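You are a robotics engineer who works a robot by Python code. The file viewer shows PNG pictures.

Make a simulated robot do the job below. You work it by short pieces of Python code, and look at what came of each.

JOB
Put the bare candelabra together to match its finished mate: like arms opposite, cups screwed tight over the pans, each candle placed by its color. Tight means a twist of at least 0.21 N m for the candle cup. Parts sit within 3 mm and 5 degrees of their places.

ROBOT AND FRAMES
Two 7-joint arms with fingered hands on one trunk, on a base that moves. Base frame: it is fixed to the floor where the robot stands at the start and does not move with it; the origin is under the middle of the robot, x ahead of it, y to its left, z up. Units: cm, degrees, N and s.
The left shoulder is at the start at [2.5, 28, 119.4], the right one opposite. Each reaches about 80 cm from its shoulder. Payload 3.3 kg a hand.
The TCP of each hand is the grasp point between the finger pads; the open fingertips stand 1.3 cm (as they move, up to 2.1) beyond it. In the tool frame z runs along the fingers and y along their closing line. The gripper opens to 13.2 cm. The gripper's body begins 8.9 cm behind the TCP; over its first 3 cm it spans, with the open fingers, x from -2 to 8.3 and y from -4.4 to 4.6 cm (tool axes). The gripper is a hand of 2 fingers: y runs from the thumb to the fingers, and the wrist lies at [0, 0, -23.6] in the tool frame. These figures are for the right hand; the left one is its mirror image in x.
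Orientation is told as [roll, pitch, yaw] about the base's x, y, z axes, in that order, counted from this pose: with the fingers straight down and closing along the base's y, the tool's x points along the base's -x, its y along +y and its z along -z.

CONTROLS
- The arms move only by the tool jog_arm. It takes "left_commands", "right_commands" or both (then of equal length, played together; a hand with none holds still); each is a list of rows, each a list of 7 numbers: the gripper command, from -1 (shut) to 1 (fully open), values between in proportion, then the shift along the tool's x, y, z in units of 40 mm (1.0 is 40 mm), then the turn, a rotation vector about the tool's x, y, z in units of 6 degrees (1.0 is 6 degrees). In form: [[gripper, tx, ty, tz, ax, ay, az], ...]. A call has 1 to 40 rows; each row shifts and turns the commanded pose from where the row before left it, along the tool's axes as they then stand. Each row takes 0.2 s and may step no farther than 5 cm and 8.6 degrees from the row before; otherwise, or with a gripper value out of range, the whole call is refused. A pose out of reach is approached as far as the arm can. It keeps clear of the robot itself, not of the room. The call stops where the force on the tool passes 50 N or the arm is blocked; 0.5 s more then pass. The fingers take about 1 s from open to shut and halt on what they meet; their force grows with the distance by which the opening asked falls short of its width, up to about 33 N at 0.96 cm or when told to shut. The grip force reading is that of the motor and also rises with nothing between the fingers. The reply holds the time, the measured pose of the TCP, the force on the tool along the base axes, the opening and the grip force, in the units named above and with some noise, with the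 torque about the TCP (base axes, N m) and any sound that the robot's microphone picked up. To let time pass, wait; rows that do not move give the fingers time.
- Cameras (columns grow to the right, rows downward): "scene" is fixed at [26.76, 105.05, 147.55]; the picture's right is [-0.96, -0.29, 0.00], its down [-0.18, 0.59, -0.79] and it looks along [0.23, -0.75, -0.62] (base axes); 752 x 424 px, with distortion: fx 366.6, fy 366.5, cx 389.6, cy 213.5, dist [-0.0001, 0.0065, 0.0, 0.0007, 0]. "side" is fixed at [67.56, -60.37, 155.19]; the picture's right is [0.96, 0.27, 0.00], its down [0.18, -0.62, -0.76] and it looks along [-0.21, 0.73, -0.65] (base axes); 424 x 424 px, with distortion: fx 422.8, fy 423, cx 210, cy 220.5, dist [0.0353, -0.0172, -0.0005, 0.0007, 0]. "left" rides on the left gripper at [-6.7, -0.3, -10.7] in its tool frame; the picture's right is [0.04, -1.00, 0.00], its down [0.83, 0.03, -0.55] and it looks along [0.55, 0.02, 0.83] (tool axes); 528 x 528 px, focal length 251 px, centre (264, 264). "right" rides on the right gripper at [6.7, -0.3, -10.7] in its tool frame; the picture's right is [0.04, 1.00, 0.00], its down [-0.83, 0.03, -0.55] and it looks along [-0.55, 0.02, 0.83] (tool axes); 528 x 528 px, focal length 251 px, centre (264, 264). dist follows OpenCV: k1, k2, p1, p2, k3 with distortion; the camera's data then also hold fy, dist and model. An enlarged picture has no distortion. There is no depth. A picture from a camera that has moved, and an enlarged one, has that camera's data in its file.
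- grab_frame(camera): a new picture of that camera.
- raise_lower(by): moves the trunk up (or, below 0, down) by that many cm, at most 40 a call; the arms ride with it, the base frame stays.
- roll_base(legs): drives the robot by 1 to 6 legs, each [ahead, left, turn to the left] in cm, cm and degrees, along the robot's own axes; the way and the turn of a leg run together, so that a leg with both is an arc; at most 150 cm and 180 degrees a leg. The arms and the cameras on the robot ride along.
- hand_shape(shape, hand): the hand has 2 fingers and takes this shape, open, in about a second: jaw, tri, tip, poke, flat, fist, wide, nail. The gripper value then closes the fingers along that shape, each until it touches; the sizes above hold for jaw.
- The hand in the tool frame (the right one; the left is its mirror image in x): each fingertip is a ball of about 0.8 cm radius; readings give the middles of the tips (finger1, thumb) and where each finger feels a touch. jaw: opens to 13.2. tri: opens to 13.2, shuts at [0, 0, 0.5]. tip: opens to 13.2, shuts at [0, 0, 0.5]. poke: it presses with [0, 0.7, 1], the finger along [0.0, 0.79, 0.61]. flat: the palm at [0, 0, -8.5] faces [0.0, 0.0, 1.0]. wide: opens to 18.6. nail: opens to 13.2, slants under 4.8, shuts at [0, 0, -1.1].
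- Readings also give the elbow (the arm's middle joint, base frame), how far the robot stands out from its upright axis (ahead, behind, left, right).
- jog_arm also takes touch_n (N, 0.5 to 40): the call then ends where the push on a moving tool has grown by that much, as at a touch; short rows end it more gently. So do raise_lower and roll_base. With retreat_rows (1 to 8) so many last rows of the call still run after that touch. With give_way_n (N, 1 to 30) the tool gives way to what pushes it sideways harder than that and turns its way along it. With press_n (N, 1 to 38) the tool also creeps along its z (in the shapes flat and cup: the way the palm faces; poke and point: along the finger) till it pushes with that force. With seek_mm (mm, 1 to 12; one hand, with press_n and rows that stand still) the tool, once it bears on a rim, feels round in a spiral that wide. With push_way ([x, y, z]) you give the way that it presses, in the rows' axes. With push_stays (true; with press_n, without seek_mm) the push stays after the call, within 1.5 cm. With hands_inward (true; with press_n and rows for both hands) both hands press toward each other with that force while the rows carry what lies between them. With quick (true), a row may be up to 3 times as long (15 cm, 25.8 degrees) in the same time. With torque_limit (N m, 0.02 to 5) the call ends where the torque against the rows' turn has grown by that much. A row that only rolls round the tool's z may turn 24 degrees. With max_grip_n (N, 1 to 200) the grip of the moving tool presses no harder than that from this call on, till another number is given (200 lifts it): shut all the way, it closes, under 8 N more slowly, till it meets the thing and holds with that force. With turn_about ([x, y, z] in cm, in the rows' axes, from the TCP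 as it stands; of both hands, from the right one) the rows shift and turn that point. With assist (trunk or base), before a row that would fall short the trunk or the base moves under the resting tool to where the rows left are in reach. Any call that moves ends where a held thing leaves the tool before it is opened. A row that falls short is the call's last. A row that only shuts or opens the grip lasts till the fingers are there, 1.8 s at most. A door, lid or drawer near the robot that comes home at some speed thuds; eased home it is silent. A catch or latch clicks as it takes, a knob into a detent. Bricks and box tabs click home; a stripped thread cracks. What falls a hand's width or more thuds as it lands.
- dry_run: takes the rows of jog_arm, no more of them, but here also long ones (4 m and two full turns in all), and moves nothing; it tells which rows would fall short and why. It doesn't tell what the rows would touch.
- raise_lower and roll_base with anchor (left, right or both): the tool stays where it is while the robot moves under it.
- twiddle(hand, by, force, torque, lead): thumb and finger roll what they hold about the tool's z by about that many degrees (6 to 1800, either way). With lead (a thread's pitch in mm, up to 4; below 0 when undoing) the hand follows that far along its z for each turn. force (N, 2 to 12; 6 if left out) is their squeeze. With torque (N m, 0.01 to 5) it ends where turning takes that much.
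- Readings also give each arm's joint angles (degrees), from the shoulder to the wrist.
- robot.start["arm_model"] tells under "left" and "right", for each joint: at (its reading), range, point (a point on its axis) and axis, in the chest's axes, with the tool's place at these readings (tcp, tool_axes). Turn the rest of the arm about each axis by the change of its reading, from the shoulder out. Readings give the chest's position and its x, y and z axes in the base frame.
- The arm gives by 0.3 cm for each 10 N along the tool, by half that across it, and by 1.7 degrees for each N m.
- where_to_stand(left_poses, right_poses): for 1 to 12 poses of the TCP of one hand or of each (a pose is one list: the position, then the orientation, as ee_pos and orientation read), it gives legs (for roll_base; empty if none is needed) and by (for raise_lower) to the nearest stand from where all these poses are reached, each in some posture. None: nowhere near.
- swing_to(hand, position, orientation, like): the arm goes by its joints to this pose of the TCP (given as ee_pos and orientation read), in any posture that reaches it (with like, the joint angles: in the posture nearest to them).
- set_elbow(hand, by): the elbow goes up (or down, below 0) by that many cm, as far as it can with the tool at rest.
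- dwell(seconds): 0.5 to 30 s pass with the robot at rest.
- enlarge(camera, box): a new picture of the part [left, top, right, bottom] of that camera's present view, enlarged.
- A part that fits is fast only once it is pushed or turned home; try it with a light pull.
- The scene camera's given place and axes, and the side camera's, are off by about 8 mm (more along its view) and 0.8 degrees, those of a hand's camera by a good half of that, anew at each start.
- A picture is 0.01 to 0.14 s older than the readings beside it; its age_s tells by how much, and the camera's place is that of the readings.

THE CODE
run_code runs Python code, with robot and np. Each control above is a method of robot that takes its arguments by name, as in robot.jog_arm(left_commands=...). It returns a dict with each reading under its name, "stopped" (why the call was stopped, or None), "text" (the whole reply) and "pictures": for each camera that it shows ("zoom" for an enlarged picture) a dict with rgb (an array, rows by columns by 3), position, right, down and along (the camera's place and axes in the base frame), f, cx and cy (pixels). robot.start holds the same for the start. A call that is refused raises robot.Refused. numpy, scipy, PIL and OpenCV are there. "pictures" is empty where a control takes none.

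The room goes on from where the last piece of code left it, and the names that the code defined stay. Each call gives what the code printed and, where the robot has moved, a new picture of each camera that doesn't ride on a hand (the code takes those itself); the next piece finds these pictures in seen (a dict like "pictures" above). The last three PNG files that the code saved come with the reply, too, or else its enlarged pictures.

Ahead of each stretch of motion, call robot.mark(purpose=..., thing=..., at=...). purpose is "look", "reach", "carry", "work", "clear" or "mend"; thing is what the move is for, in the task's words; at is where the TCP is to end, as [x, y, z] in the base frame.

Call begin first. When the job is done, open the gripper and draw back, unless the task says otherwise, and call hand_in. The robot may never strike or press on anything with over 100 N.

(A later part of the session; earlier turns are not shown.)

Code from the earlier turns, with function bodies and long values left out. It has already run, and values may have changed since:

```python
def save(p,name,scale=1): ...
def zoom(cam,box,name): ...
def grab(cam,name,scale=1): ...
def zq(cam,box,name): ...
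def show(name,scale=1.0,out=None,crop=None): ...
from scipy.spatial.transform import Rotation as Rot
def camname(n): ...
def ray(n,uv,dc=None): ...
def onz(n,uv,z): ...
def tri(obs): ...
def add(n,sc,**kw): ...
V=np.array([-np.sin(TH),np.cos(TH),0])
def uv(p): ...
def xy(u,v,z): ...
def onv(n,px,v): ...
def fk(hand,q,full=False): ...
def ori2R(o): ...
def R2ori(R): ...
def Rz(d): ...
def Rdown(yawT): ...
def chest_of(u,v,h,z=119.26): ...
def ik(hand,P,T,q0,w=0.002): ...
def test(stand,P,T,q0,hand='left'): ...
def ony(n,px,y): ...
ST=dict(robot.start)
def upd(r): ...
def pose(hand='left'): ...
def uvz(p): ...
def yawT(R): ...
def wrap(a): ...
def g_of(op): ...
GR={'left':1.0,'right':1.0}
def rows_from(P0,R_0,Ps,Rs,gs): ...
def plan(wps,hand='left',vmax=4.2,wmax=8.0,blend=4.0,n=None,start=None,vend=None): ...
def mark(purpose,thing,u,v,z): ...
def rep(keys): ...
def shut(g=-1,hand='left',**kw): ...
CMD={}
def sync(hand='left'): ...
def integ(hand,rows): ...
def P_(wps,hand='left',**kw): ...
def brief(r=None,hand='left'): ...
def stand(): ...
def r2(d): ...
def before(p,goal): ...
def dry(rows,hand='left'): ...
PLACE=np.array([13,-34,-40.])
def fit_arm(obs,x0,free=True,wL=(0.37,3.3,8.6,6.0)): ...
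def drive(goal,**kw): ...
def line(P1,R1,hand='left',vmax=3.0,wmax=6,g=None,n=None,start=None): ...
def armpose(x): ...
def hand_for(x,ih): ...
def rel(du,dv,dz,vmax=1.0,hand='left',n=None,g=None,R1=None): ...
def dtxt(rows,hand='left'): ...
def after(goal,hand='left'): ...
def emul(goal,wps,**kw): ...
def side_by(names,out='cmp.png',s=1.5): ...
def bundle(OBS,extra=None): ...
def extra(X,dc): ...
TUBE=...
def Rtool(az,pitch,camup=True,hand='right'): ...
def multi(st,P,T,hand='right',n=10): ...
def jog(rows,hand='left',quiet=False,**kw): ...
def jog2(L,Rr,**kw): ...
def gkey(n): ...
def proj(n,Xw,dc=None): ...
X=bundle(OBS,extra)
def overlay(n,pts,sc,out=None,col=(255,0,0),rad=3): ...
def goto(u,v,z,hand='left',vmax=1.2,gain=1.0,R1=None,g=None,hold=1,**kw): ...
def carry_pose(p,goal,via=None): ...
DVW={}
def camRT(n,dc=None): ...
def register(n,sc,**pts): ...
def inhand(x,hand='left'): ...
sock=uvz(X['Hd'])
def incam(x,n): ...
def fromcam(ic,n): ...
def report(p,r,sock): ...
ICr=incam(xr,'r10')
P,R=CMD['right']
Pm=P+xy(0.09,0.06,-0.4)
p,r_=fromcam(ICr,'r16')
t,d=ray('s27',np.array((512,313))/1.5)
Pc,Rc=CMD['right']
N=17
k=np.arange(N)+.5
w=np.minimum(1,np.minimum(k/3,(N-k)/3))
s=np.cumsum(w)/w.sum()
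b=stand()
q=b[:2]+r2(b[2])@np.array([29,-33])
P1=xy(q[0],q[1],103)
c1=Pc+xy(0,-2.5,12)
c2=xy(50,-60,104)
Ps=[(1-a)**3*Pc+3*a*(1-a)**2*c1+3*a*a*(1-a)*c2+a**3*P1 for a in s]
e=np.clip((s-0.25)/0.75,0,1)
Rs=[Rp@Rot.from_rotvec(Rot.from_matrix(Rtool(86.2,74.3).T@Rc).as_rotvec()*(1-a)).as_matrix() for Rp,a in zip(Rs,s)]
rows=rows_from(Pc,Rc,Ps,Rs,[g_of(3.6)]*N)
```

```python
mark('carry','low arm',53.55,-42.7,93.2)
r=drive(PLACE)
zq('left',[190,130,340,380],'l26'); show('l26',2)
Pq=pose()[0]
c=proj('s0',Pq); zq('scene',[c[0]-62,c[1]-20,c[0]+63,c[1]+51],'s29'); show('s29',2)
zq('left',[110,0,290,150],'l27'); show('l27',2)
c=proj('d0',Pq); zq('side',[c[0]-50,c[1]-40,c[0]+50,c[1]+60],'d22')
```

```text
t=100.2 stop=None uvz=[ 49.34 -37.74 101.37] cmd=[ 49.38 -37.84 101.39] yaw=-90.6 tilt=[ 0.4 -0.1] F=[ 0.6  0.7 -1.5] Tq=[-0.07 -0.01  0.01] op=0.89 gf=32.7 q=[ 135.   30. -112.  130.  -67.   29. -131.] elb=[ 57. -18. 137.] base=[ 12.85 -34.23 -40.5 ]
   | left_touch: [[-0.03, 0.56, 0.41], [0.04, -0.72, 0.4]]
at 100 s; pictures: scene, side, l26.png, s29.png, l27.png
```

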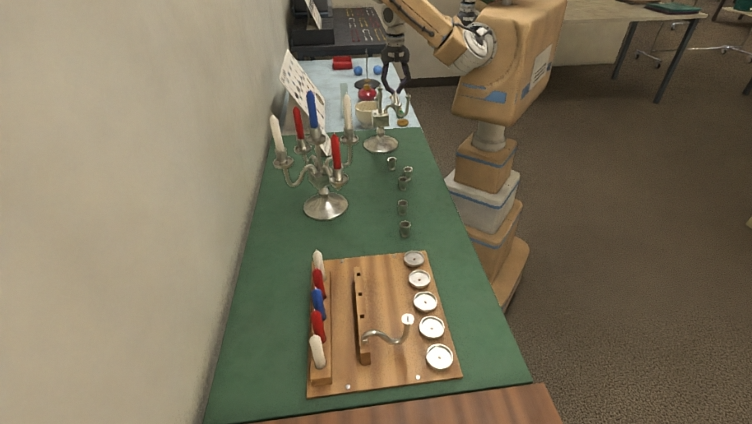

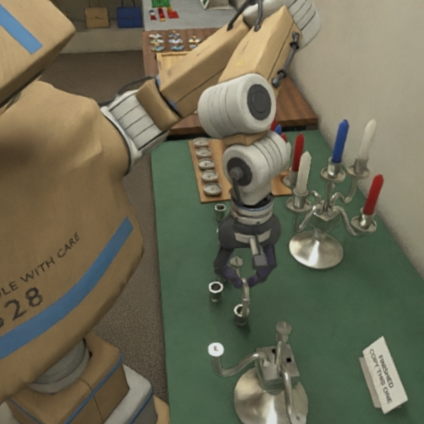

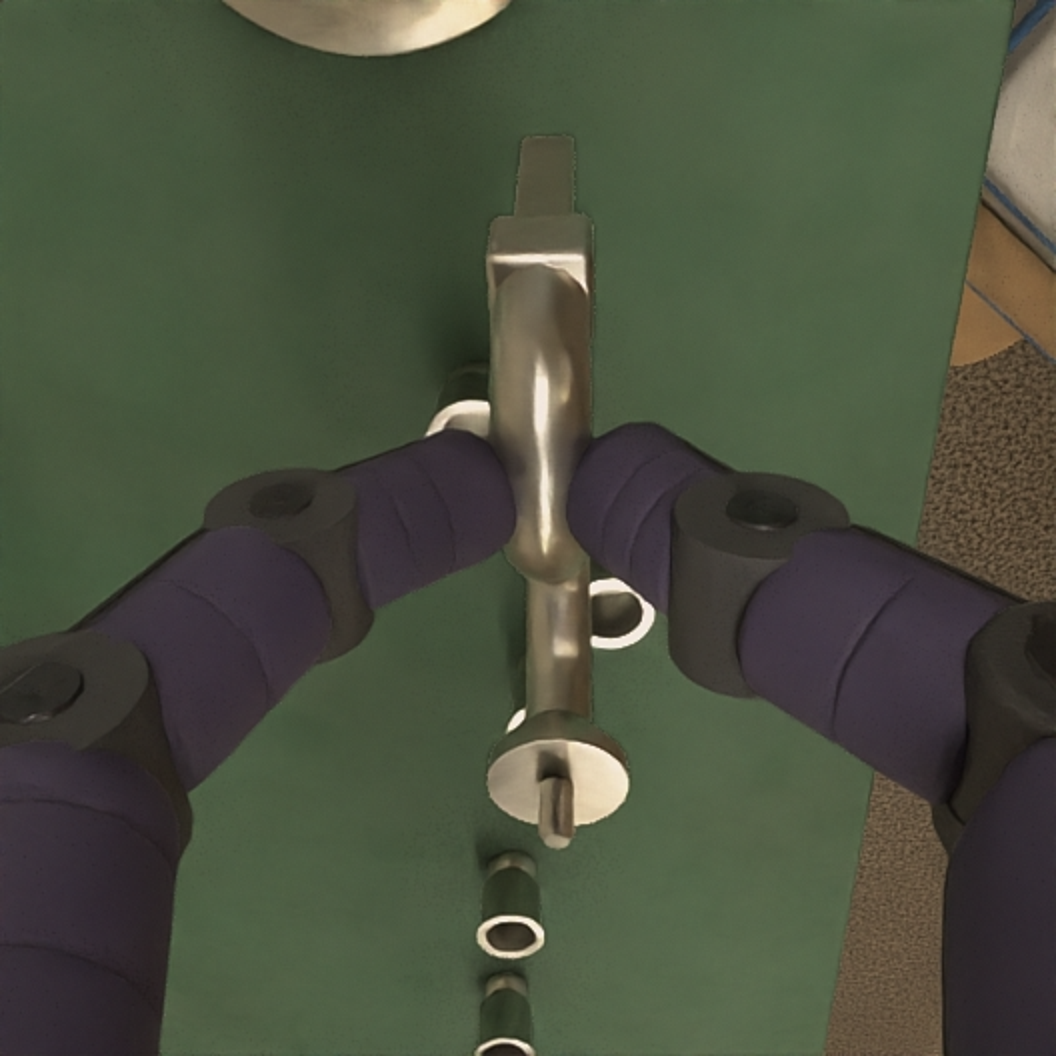

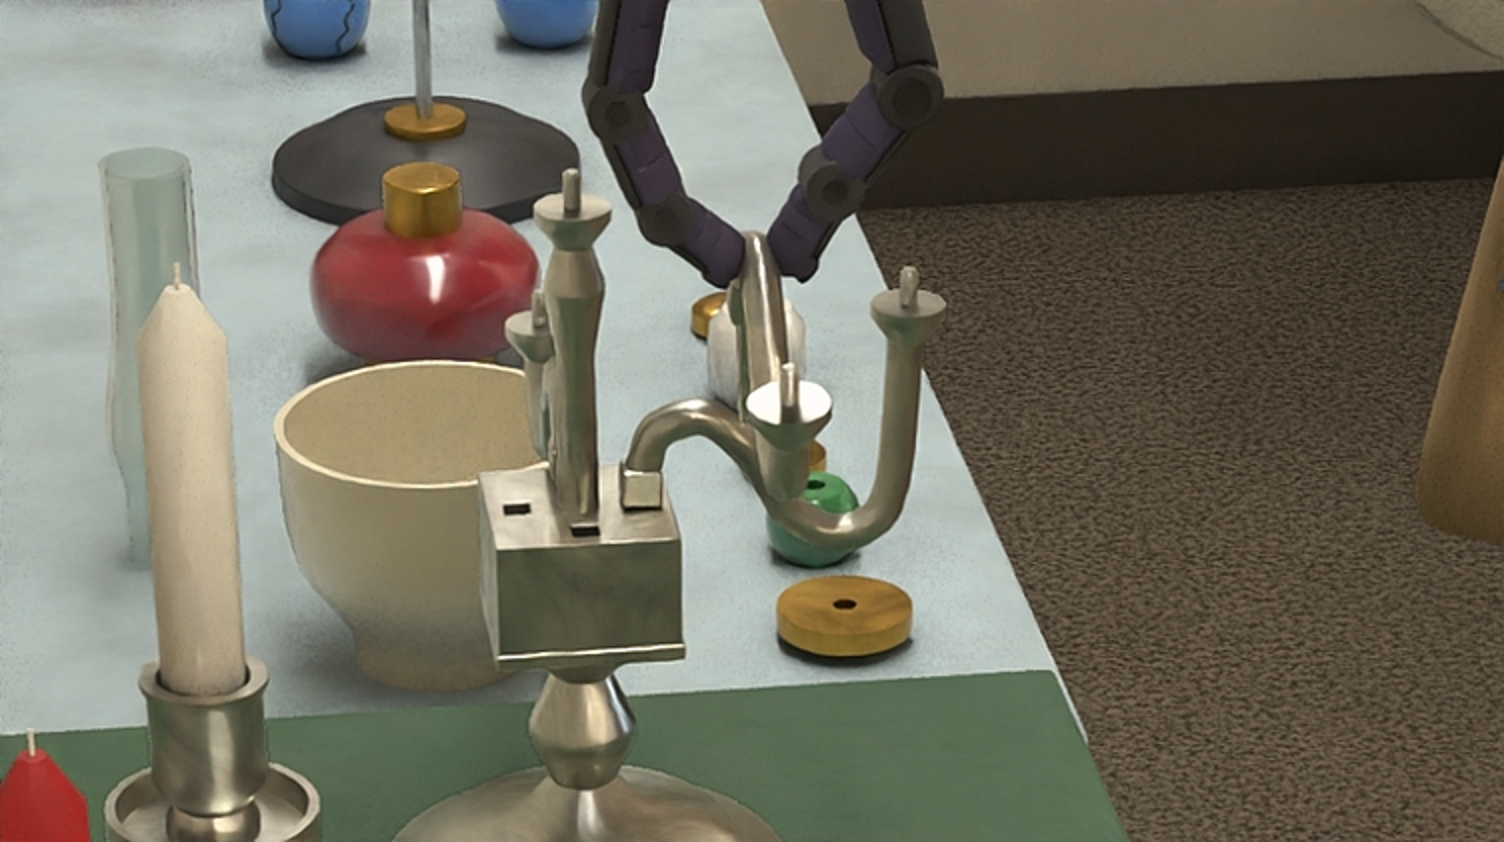

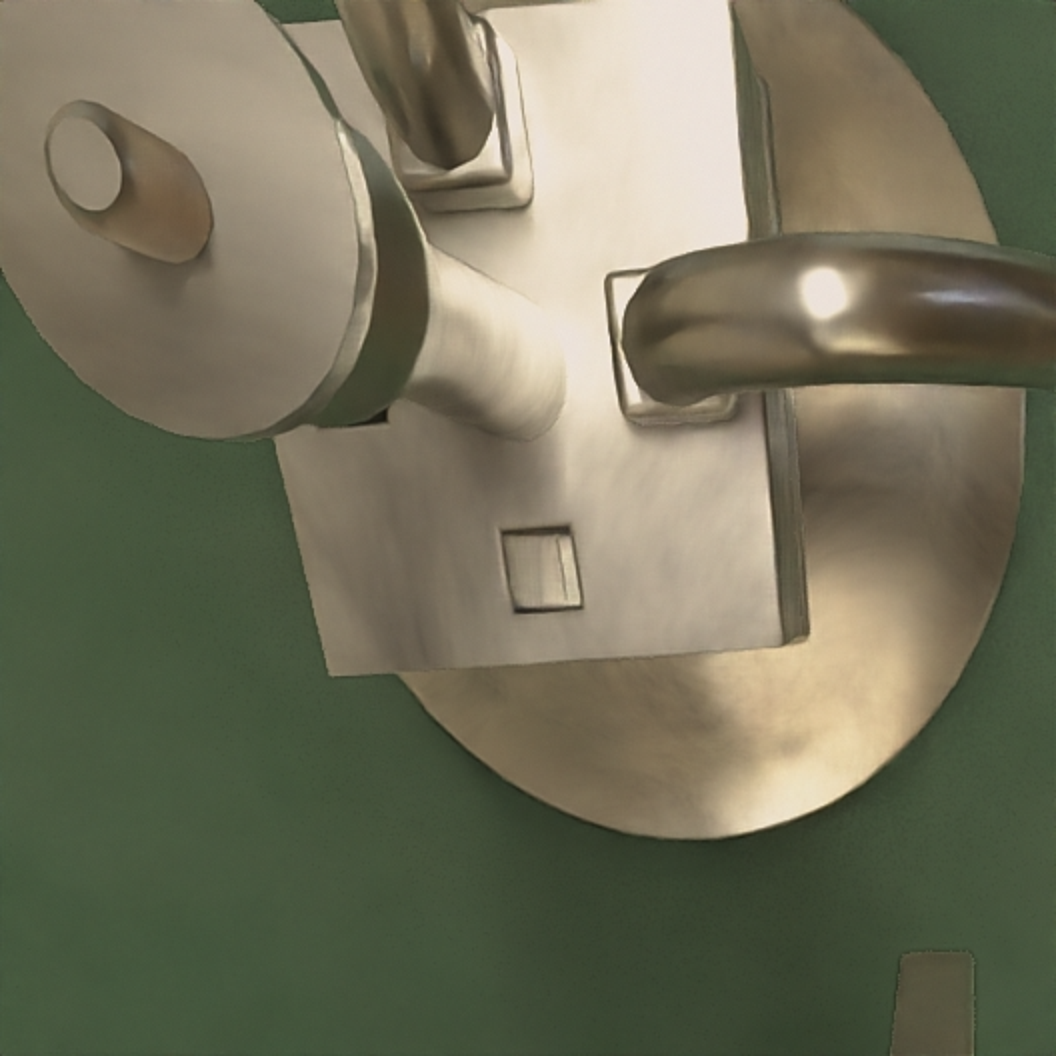

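```python
register('l27',2,Hc=(542,570),H0d=(329,677),H0c=(781,646),S0=(84,163))
obs=[('l26',2,(521,137),lambda w,L,d,h:(-w,-w,-L)),('l26',2,(574,135),lambda w,L,d,h:(-w,w,-L)),('l26',2,(541,216),lambda w,L,d,h:(-.63,0,0)),('l26',2,(540,257),lambda w,L,d,h:(-.63,0,.95)),
     ('l26',2,(558,784),lambda w,L,d,h:(d,0,h)),('l26',2,(557,842),lambda w,L,d,h:(d,0,h+1.15)),('s29',2,(789,402),lambda w,L,d,h:(d,0,h)),('s29',2,(789,367),lambda w,L,d,h:(d,0,h+1.15))]
xl=fit_arm(obs,[49.3,-39.6,98.5,90,9,0],free=False,wL=(0.39,3.48,8.57,1.85))
p,r_=armpose(xl)
overlay('d22',[p+r_@np.array(a) for a in [(-.39,-.39,-3.48),(-.39,.39,-3.48),(.39,.39,-3.48),(-.63,-.63,0),(-.63,.63,0),(8.57,0,1.85),(8.57,0,3)]],2.5,rad=2)
```

```text
view shift uvz [-0.04 -0.01 -0.03] [0.09 0.01 0.13] res [0.6 0.1 0.4 0.7 0.4 0.6 0.1 0.1]
fit [ 48.98 -39.71  98.45  89.65   8.29   2.45   0.39   3.48   8.57   1.85] res [0.2 0.9 0.3 0.8 0.2 1.2 0.2 1.9 0.3 1.5 0.4 1.9 0.3 1.9 0.6 1.2 0.  0.1 0.2 0. ]
at 100 s; pictures: d22.png
```

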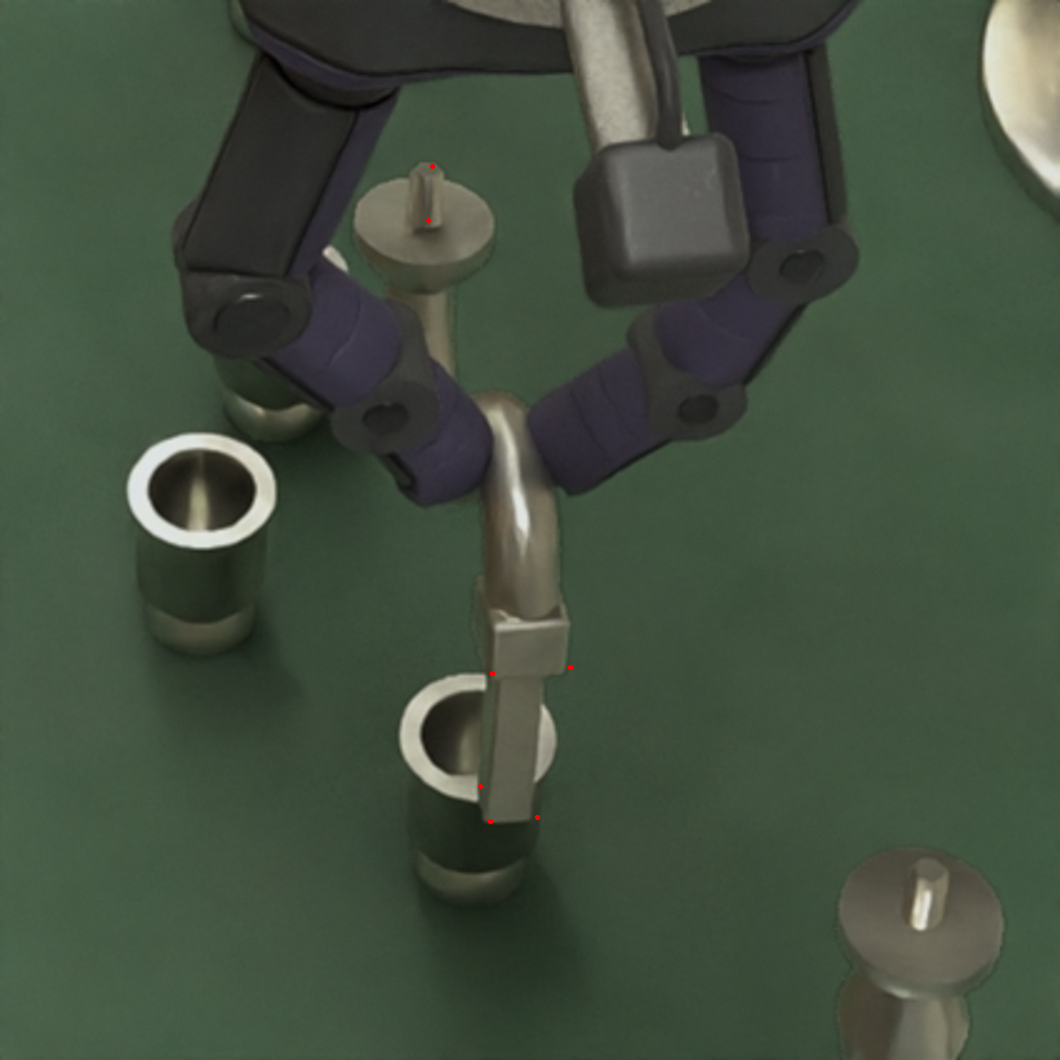

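```python
obs+=[('d22',2.5,(488,822),lambda w,L,d,h:(-w,w,-L)),('d22',2.5,(531,820),lambda w,L,d,h:(-w,-w,-L)),('d22',2.5,(530,675),lambda w,L,d,h:(-.63,0,0)),('d22',2.5,(425,223),lambda w,L,d,h:(d,0,h))]
xl=fit_arm(obs,xl[:6],free=False,wL=(0.37,3.48,8.57,1.85))
IH=inhand(xl); ICl=incam(xl,'l26'); sock=uvz(X['Hc'])
def hover(target,IH,hand='left',vmax=1.4):
    P1,R1=hand_for(target,IH); Pm,Rm=pose(hand); Pc,Rc=CMD[hand]
    rows=line(P1-(Pm-Pc)*0.5,R1@Rm.T@Rc,hand,vmax=vmax)+[[GR[hand],0,0,0,0,0,0]]
    if dry(rows,hand): return jog(rows,hand)
r=hover([sock[0],sock[1],sock[2]+3.48+0.6,90.2,0.3,0],IH)
zq('left',[170,70,350,250],'l28'); show('l28',2)
zq('side',[240,315,312,387],'d23'); show('d23',2.5)
zq('scene',[340,75,420,120],'s30'); show('s30',1.5)
```

```text
fit [ 48.98 -39.71  98.4   89.77   8.12   2.76   0.37   3.48   8.57   1.85] res [1.7 0.3 0.2 0.2 0.4 0.6 0.2 2.7 0.7 1.  0.6 1.3 0.1 2.2 0.4 1.5 0.7 0.1 1.3 0.7 0.5 1.  1.1 0.6 0.  0.  0.2 0. ]
t=102.0 stop=None uvz=[ 53.67 -42.65  97.1 ] cmd=[ 53.76 -42.75  96.97] yaw=-90.1 tilt=[ 8.3 -2.8] F=[-0.1 -0.3 -1.1] Tq=[-0.02  0.04 -0.01] op=0.87 gf=32.7 q=[ 125.   14. -120.  106.  -70.   28. -144.] elb=[ 55. -27. 135.] base=[ 12.85 -34.23 -40.4 ]
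   | left_touch: [[0.04, 0.5, 0.46], [0.02, -0.65, 0.44]]
at 102 s; pictures: scene, side, l28.png, d23.png, s30.png
```

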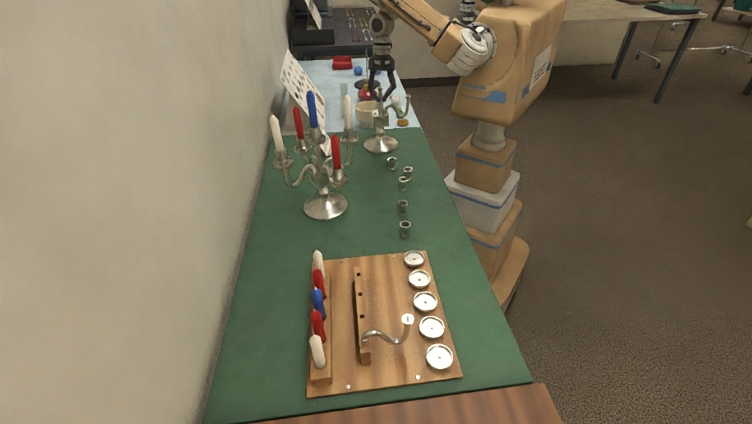

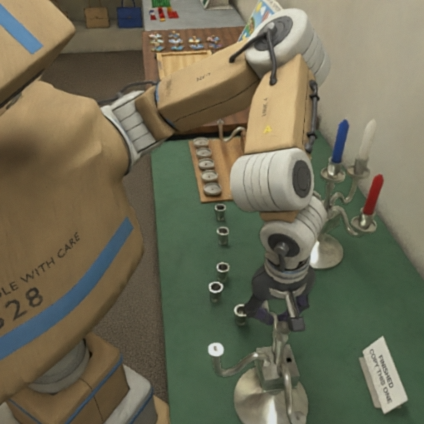

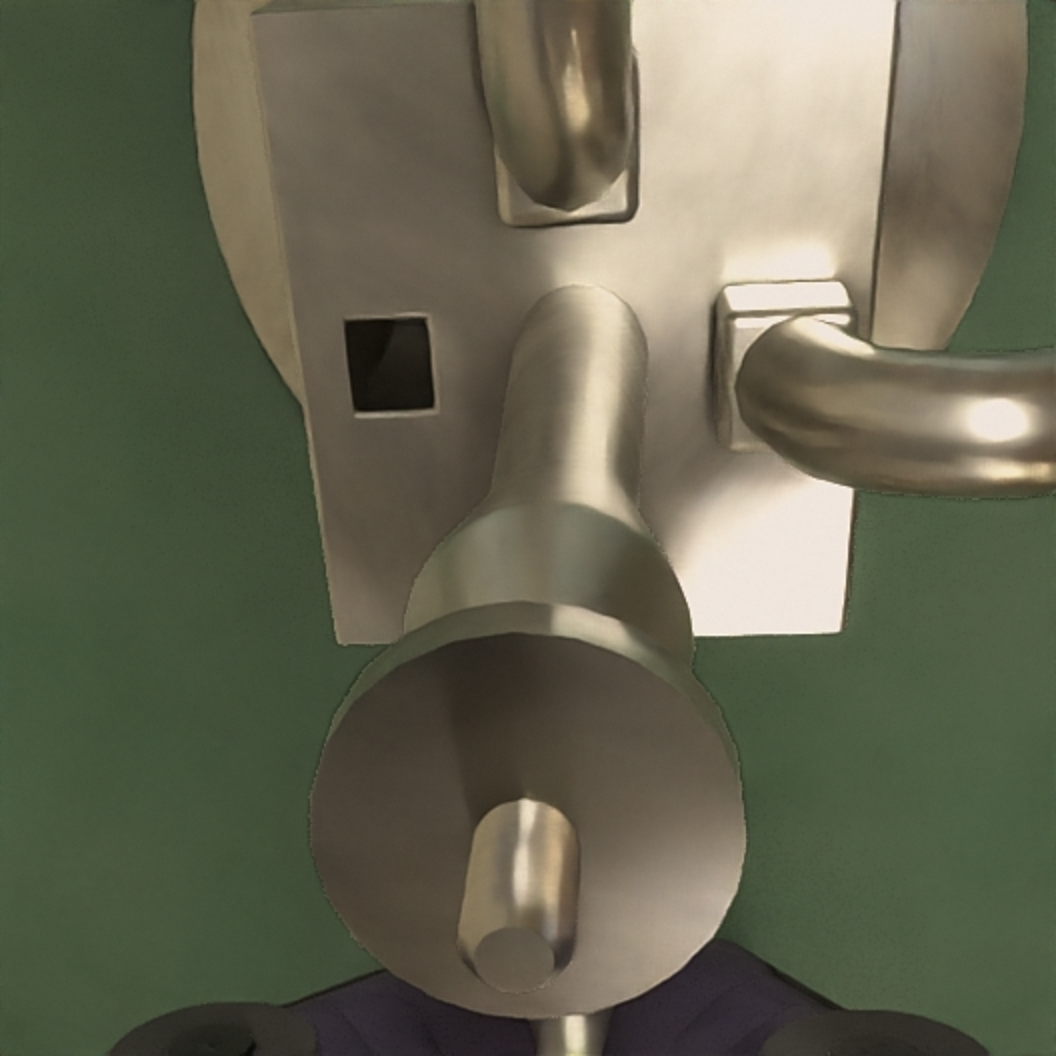

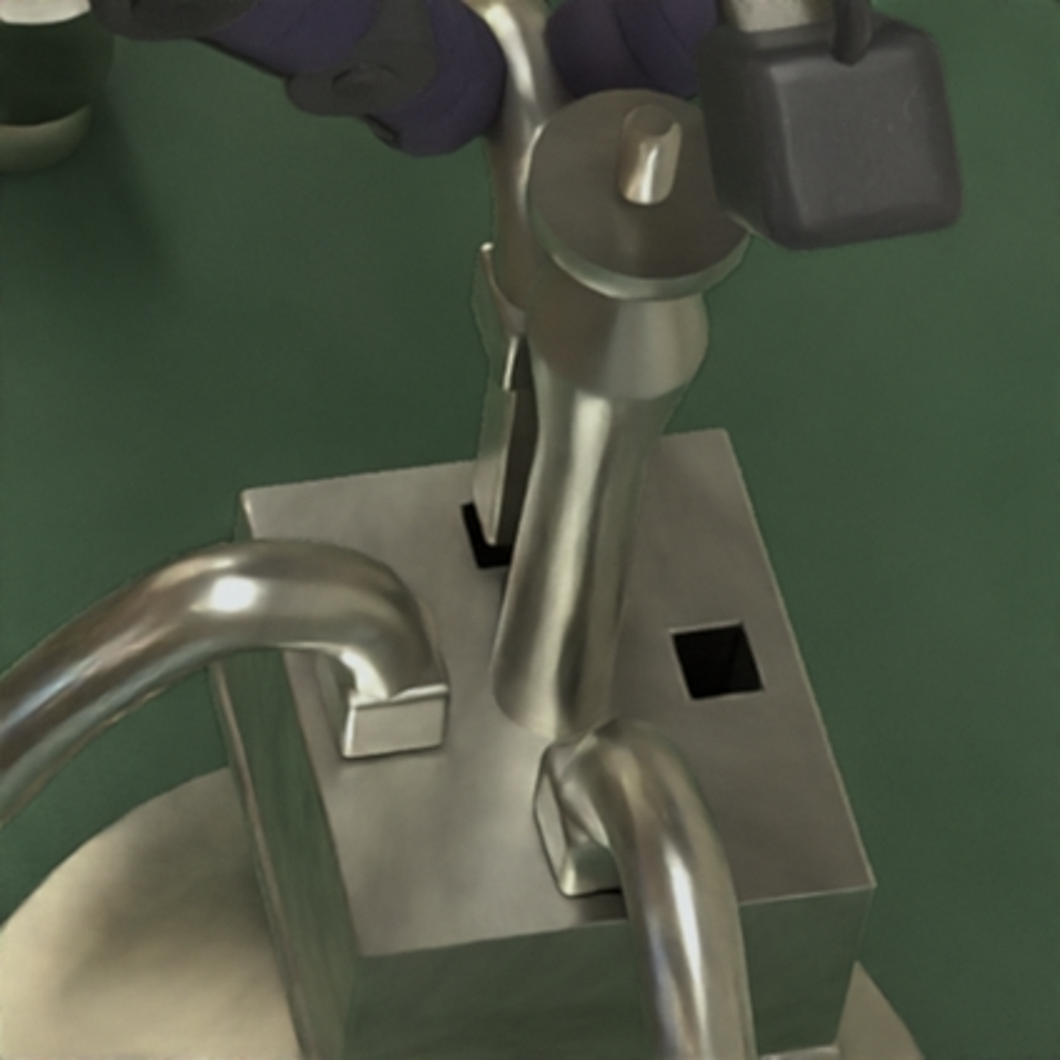

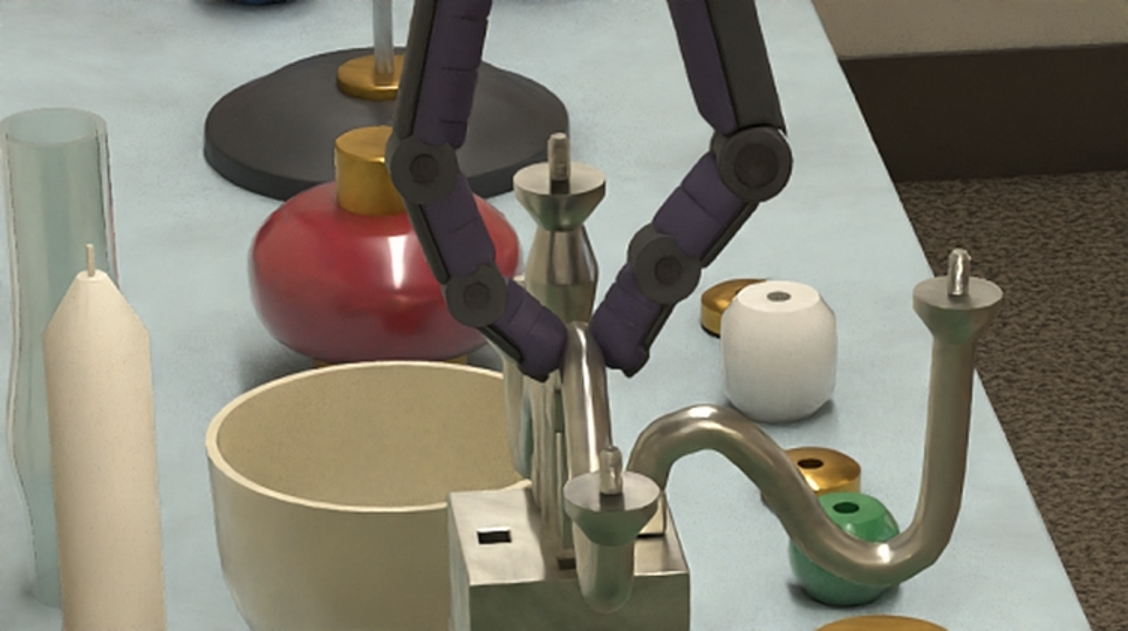

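```python
register('l28',2,Ha=(391,367),H0d=(337,645),H0c=(842,632),H0a=(251,13),S0=(514,960))
p,r_=fromcam(ICl,'l28'); off=report(p,r_,sock)
print('tip corner',proj('d23',p+r_@[-.37,.37,-3.48])*2.5,'sock corner',proj('d23',xy(sock[0]-.45,sock[1]-.45,sock[2]))*2.5,'disc',proj('s30',p+r_@[8.57,0,1.85])*1.5)
zq('left',[190,130,340,380],'l29'); side_by(['l26','l29'],s=1.5)
```

```text
view shift uvz [-0.13  0.01  0.01] [ 0.28  0.03 -0.25] res [0.  1.4 1.4 0.9 0.2 0.6 1.3 1.  0.3 0.3]
collar-sock [-0.04  0.04  4.07] tip-sock [-0.02  0.02  0.59] ypr [90.6  0.4 -0.3]
tip corner [485.39 535.03] sock corner [477.56 570.23] disc [615.85 485.87]
at 102 s; pictures: cmp.png
```

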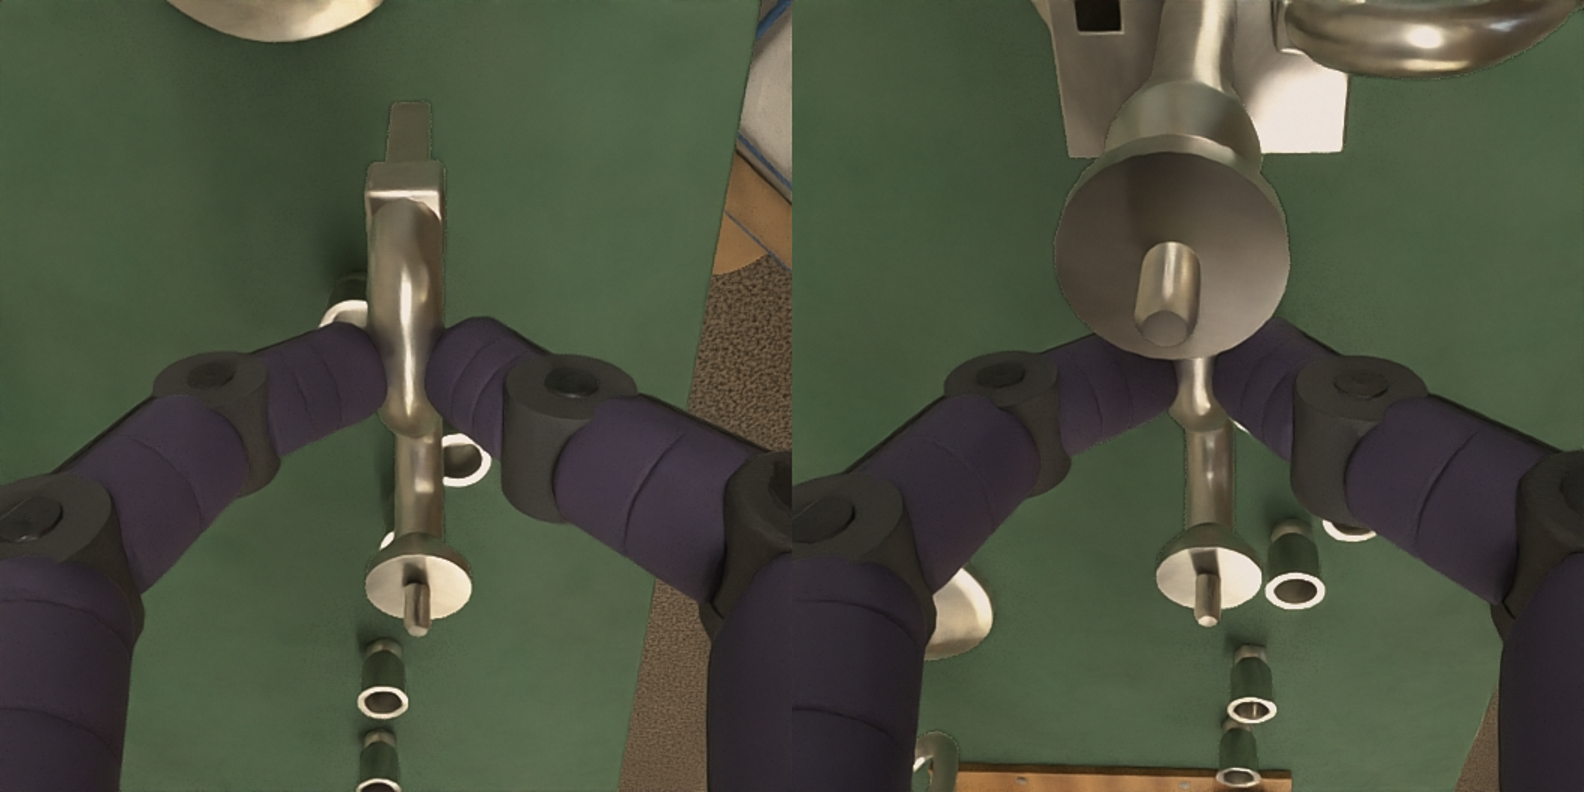

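```python
Pref=uvz(pose()[0])-[0.0,-0.2,0.65]
r=jog(rel(-0.03,0.24,-0.35,n=3)+rel(0,0,0,n=1),quiet=True); print(uvz(pose()[0])-Pref)
zq('side',[255,335,295,375],'d24'); show('d24',2)
zq('left',[190,130,340,380],'l30'); side_by(['l29','l30'],s=1.5)
for nm,dz in(('aim .3',.3),('aim 0',0)): print(nm,proj('d24',xy(sock[0]-.37,sock[1]-.37,sock[2]+dz))*2)
print('sock corner',proj('d24',xy(sock[0]-.45,sock[1]-.45,sock[2]))*2)
```

```text
[ 0.   -0.2   0.63]
aim .3 [381.4  366.58]
aim 0 [377.88 386.92]
sock corner [370.84 396.75]
at 103 s; pictures: scene, side, d24.png, cmp.png
```

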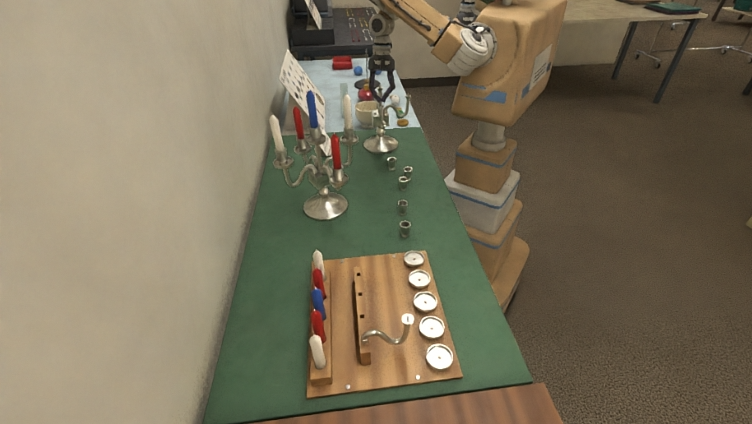

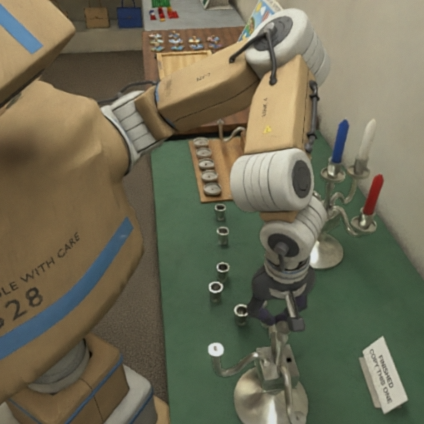

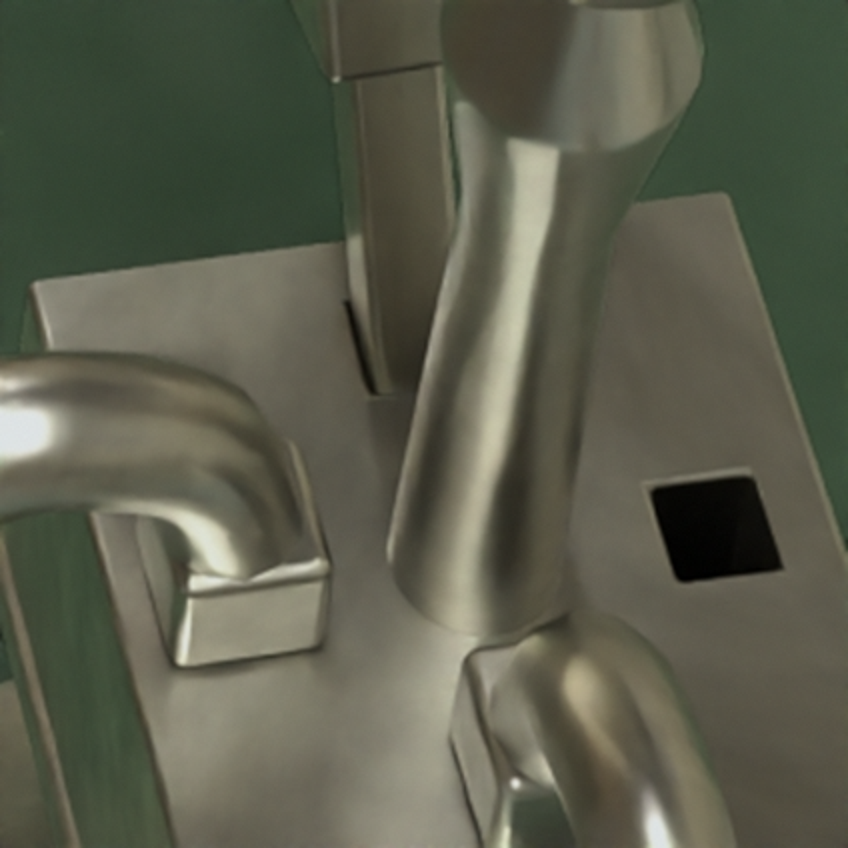

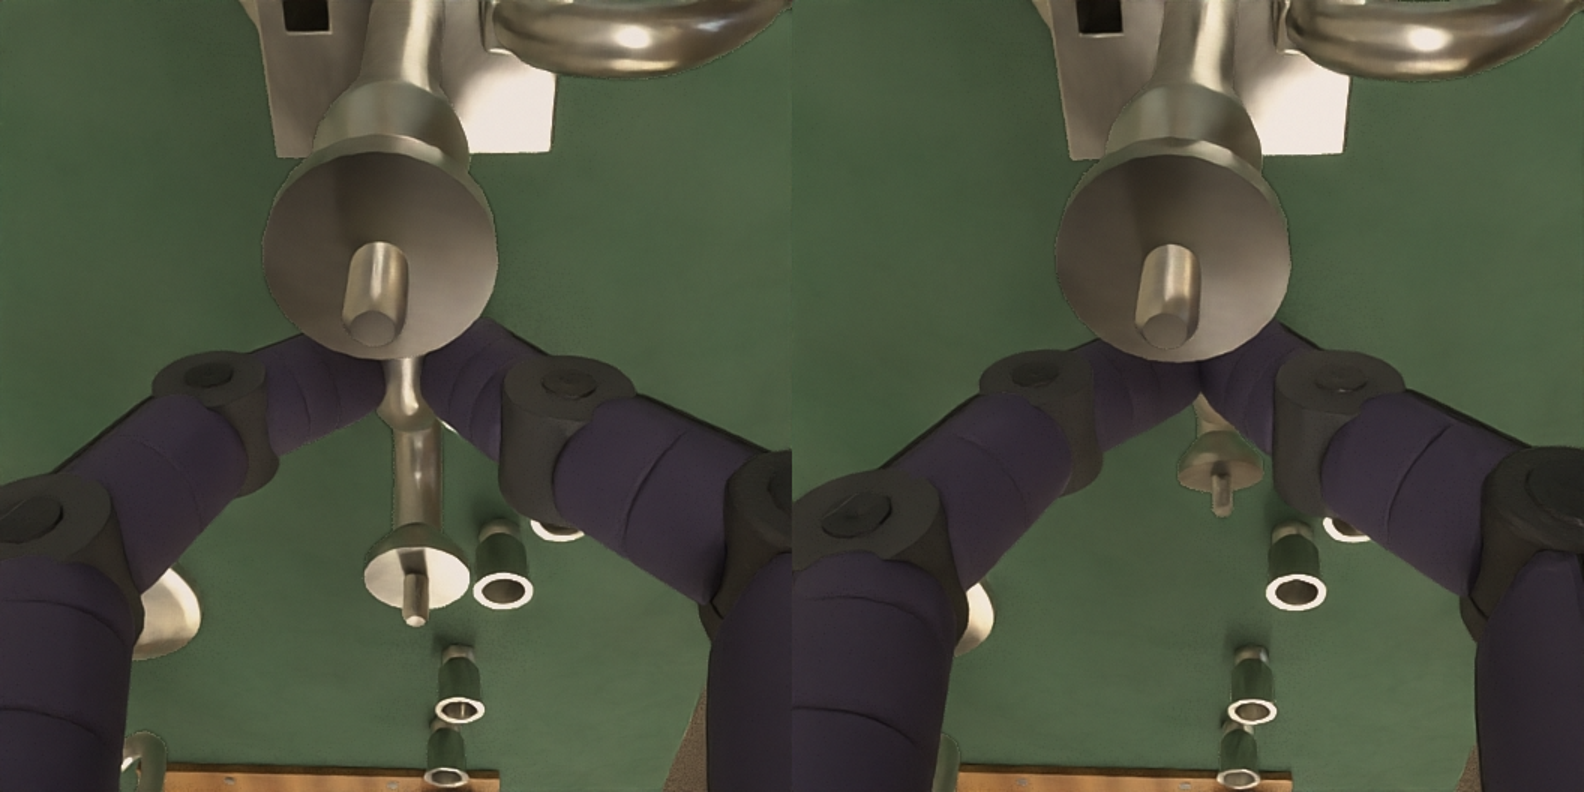

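```python
print(r['text'][-400:]); brief(r)
zq('side',[225,270,335,400],'d25'); show('d25',2.5)
zq('scene',[340,85,420,135],'s31'); show('s31',2)
grab('left','l31',2)
```

```text
urn about the tool's z of: [30.0, -320.0]
trunk travel left (down, up): [-47.7, 28.4]
robot x, y, heading: [25.75, -25.95, -16.2]
stands out: [43.4, 30.6, 39.0, 56.5]
chest position: [27.04, -26.32, 119.48]
chest axes: [[0.9593, -0.2809, -0.0288], [0.281, 0.9597, 0.001], [0.0274, -0.009, 0.9996]]
stopped in row 2 (left hand): the held thing left the tool; the commanded pose is now the measured one
t=102.8 stop=stopped in row 2 (left hand): the held thing left the tool; the commanded pose is now the measured one uvz=[ 53.67 -42.65  97.08] cmd=[ 53.76 -42.75  96.97] yaw=-90.1 tilt=[ 8.3 -2.9] F=[-0.7  0.6  0.2] Tq=[-0.03 -0.04 -0.02] op=0.0 gf=14.3 q=[ 125.   14. -120.  106.  -70.   28. -144.] elb=[ 55. -27. 135.] base=[ 12.85 -34.23 -40.4 ]
   | stopped in row 2 (left hand): the held thing left the tool; the commanded pose is now the measured one
at 103 s; pictures: d25.png, s31.png, l31.png
```

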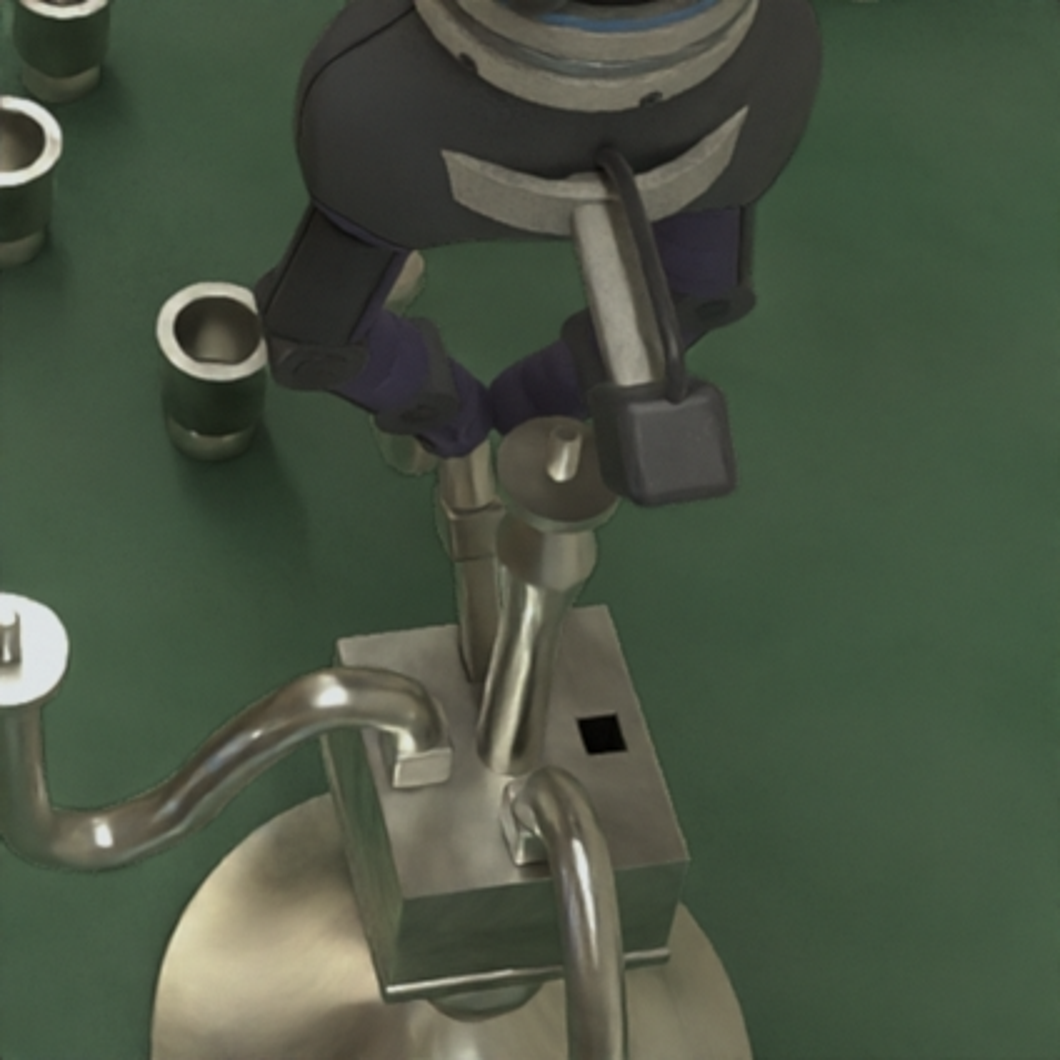

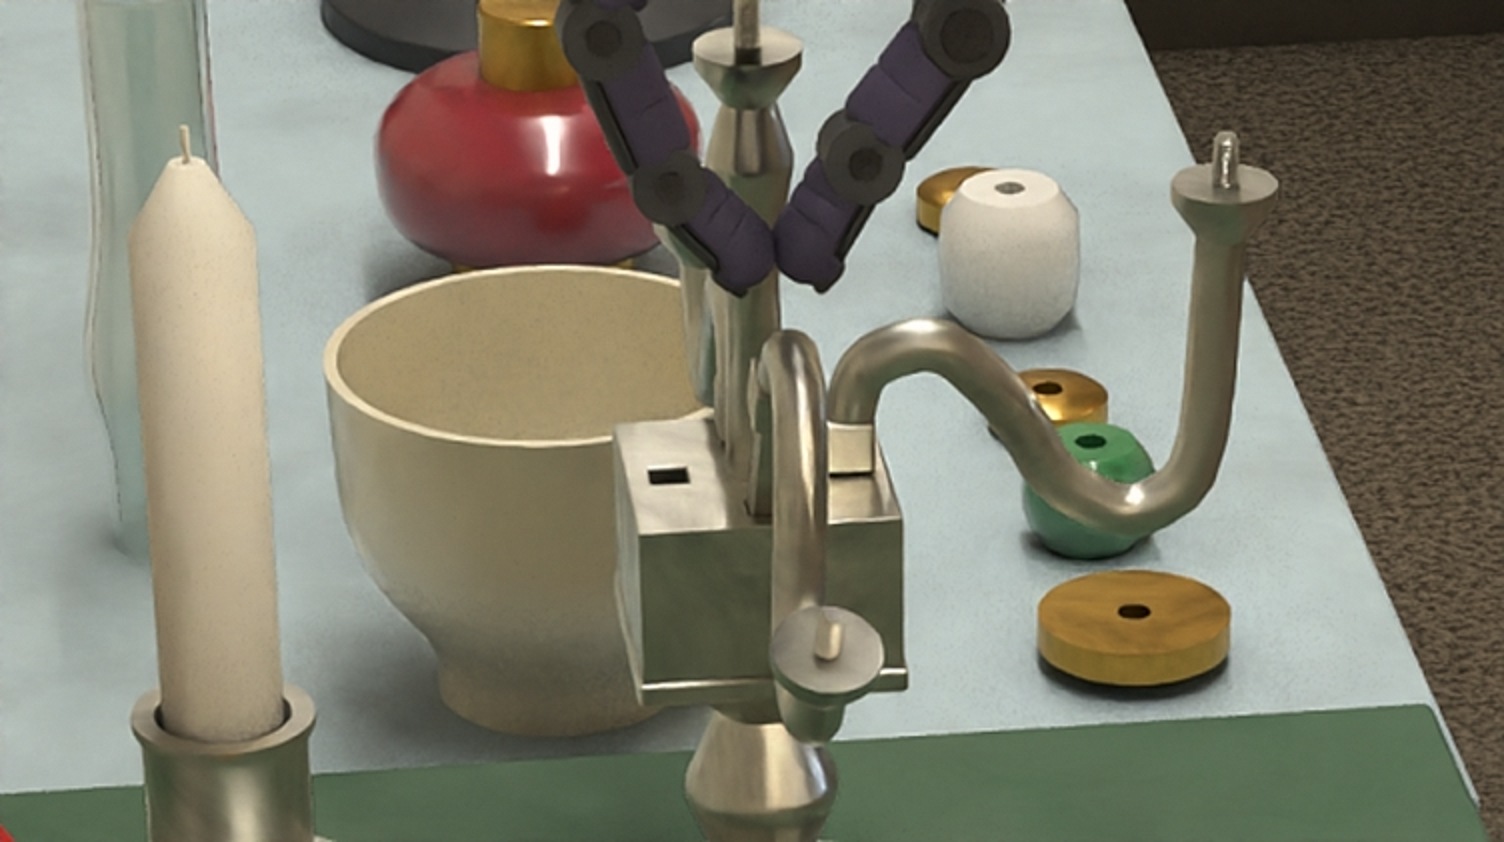

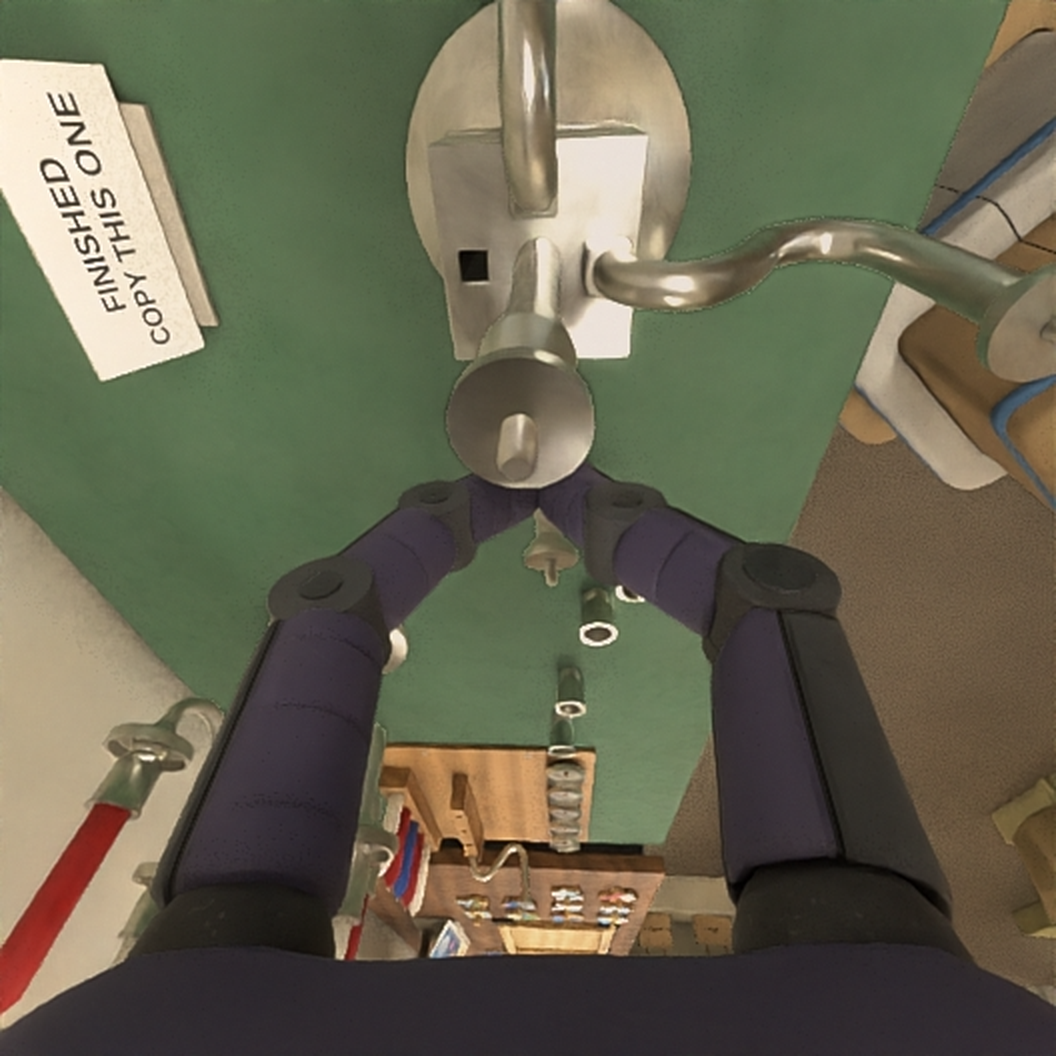

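```python
DVW[gkey('l30')]=DVW[gkey('l28')]
obs=[('d24',2,(337,80),lambda w,L,d,h:(-.63,.63,0)),('d24',2,(441,66),lambda w,L,d,h:(-w,-w,0)),('d24',2,(358,82),lambda w,L,d,h:(-w,w,0)),
     ('s31',2,(827,652),lambda w,L,d,h:(d,0,h)),('s31',2,(828,622),lambda w,L,d,h:(d,0,h+1.15)),
     ('l30',1.5,(429,468),lambda w,L,d,h:(d,0,h)),('l30',1.5,(431,512),lambda w,L,d,h:(d,0,h+1.15))]
xw=fit_arm(obs,[53.5,-43.2,92.6,90,20,0],free=False,wL=(0.37,3.48,8.57,1.85))
p,r_=armpose(xw); report(p,r_,sock)
for a,b in TUBE: print((float(a),float(b)),(uvz(p+r_@[a,0,b])-sock).round(2))
print('hand',uvz(pose()[0])-sock, ST['left_fingertips'])
overlay('s31',[p+r_@[a,0,b] for a,b in TUBE],1.5,rad=2)
```

```text
fit [ 53.36 -43.18  92.37  92.17  23.64   6.32   0.37   3.48   8.57   1.85] res [0.9 5.3 1.7 0.2 0.8 5.5 2.3 1.4 0.3 1.8 0.9 1.2 3.3 2.3 0.  0.  0.  0. ]
collar-sock [-0.19  1.07  2.7 ] tip-sock [-0.52 -0.33 -0.46] ypr [92.2 23.6  6.3]
(0.06, 1.1) [-0.09  1.57  3.68]
(0.32, 2.02) [-0.01  2.18  4.41]
(0.96, 2.65) [0.03 3.02 4.73]
(1.69, 2.85) [0.02 3.77 4.62]
(2.51, 2.6) [-0.03  4.42  4.06]
(3.53, 1.5) [-0.17  4.91  2.65]
(4.41, -0.05) [-0.35  5.09  0.89]
(5.57, -1.2) [-0.5   5.69 -0.62]
(6.65, -1.5) [-0.56  6.55 -1.33]
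(7.76, -0.9) [-0.55  7.81 -1.23]
(8.33, 0.42) [-0.44  8.87 -0.25]
hand [0.13 1.6  7.42] [[-0.04, 0.44, 0.57], [-0.06, -0.92, 0.43]]
at 103 s; pictures: s31.png
```

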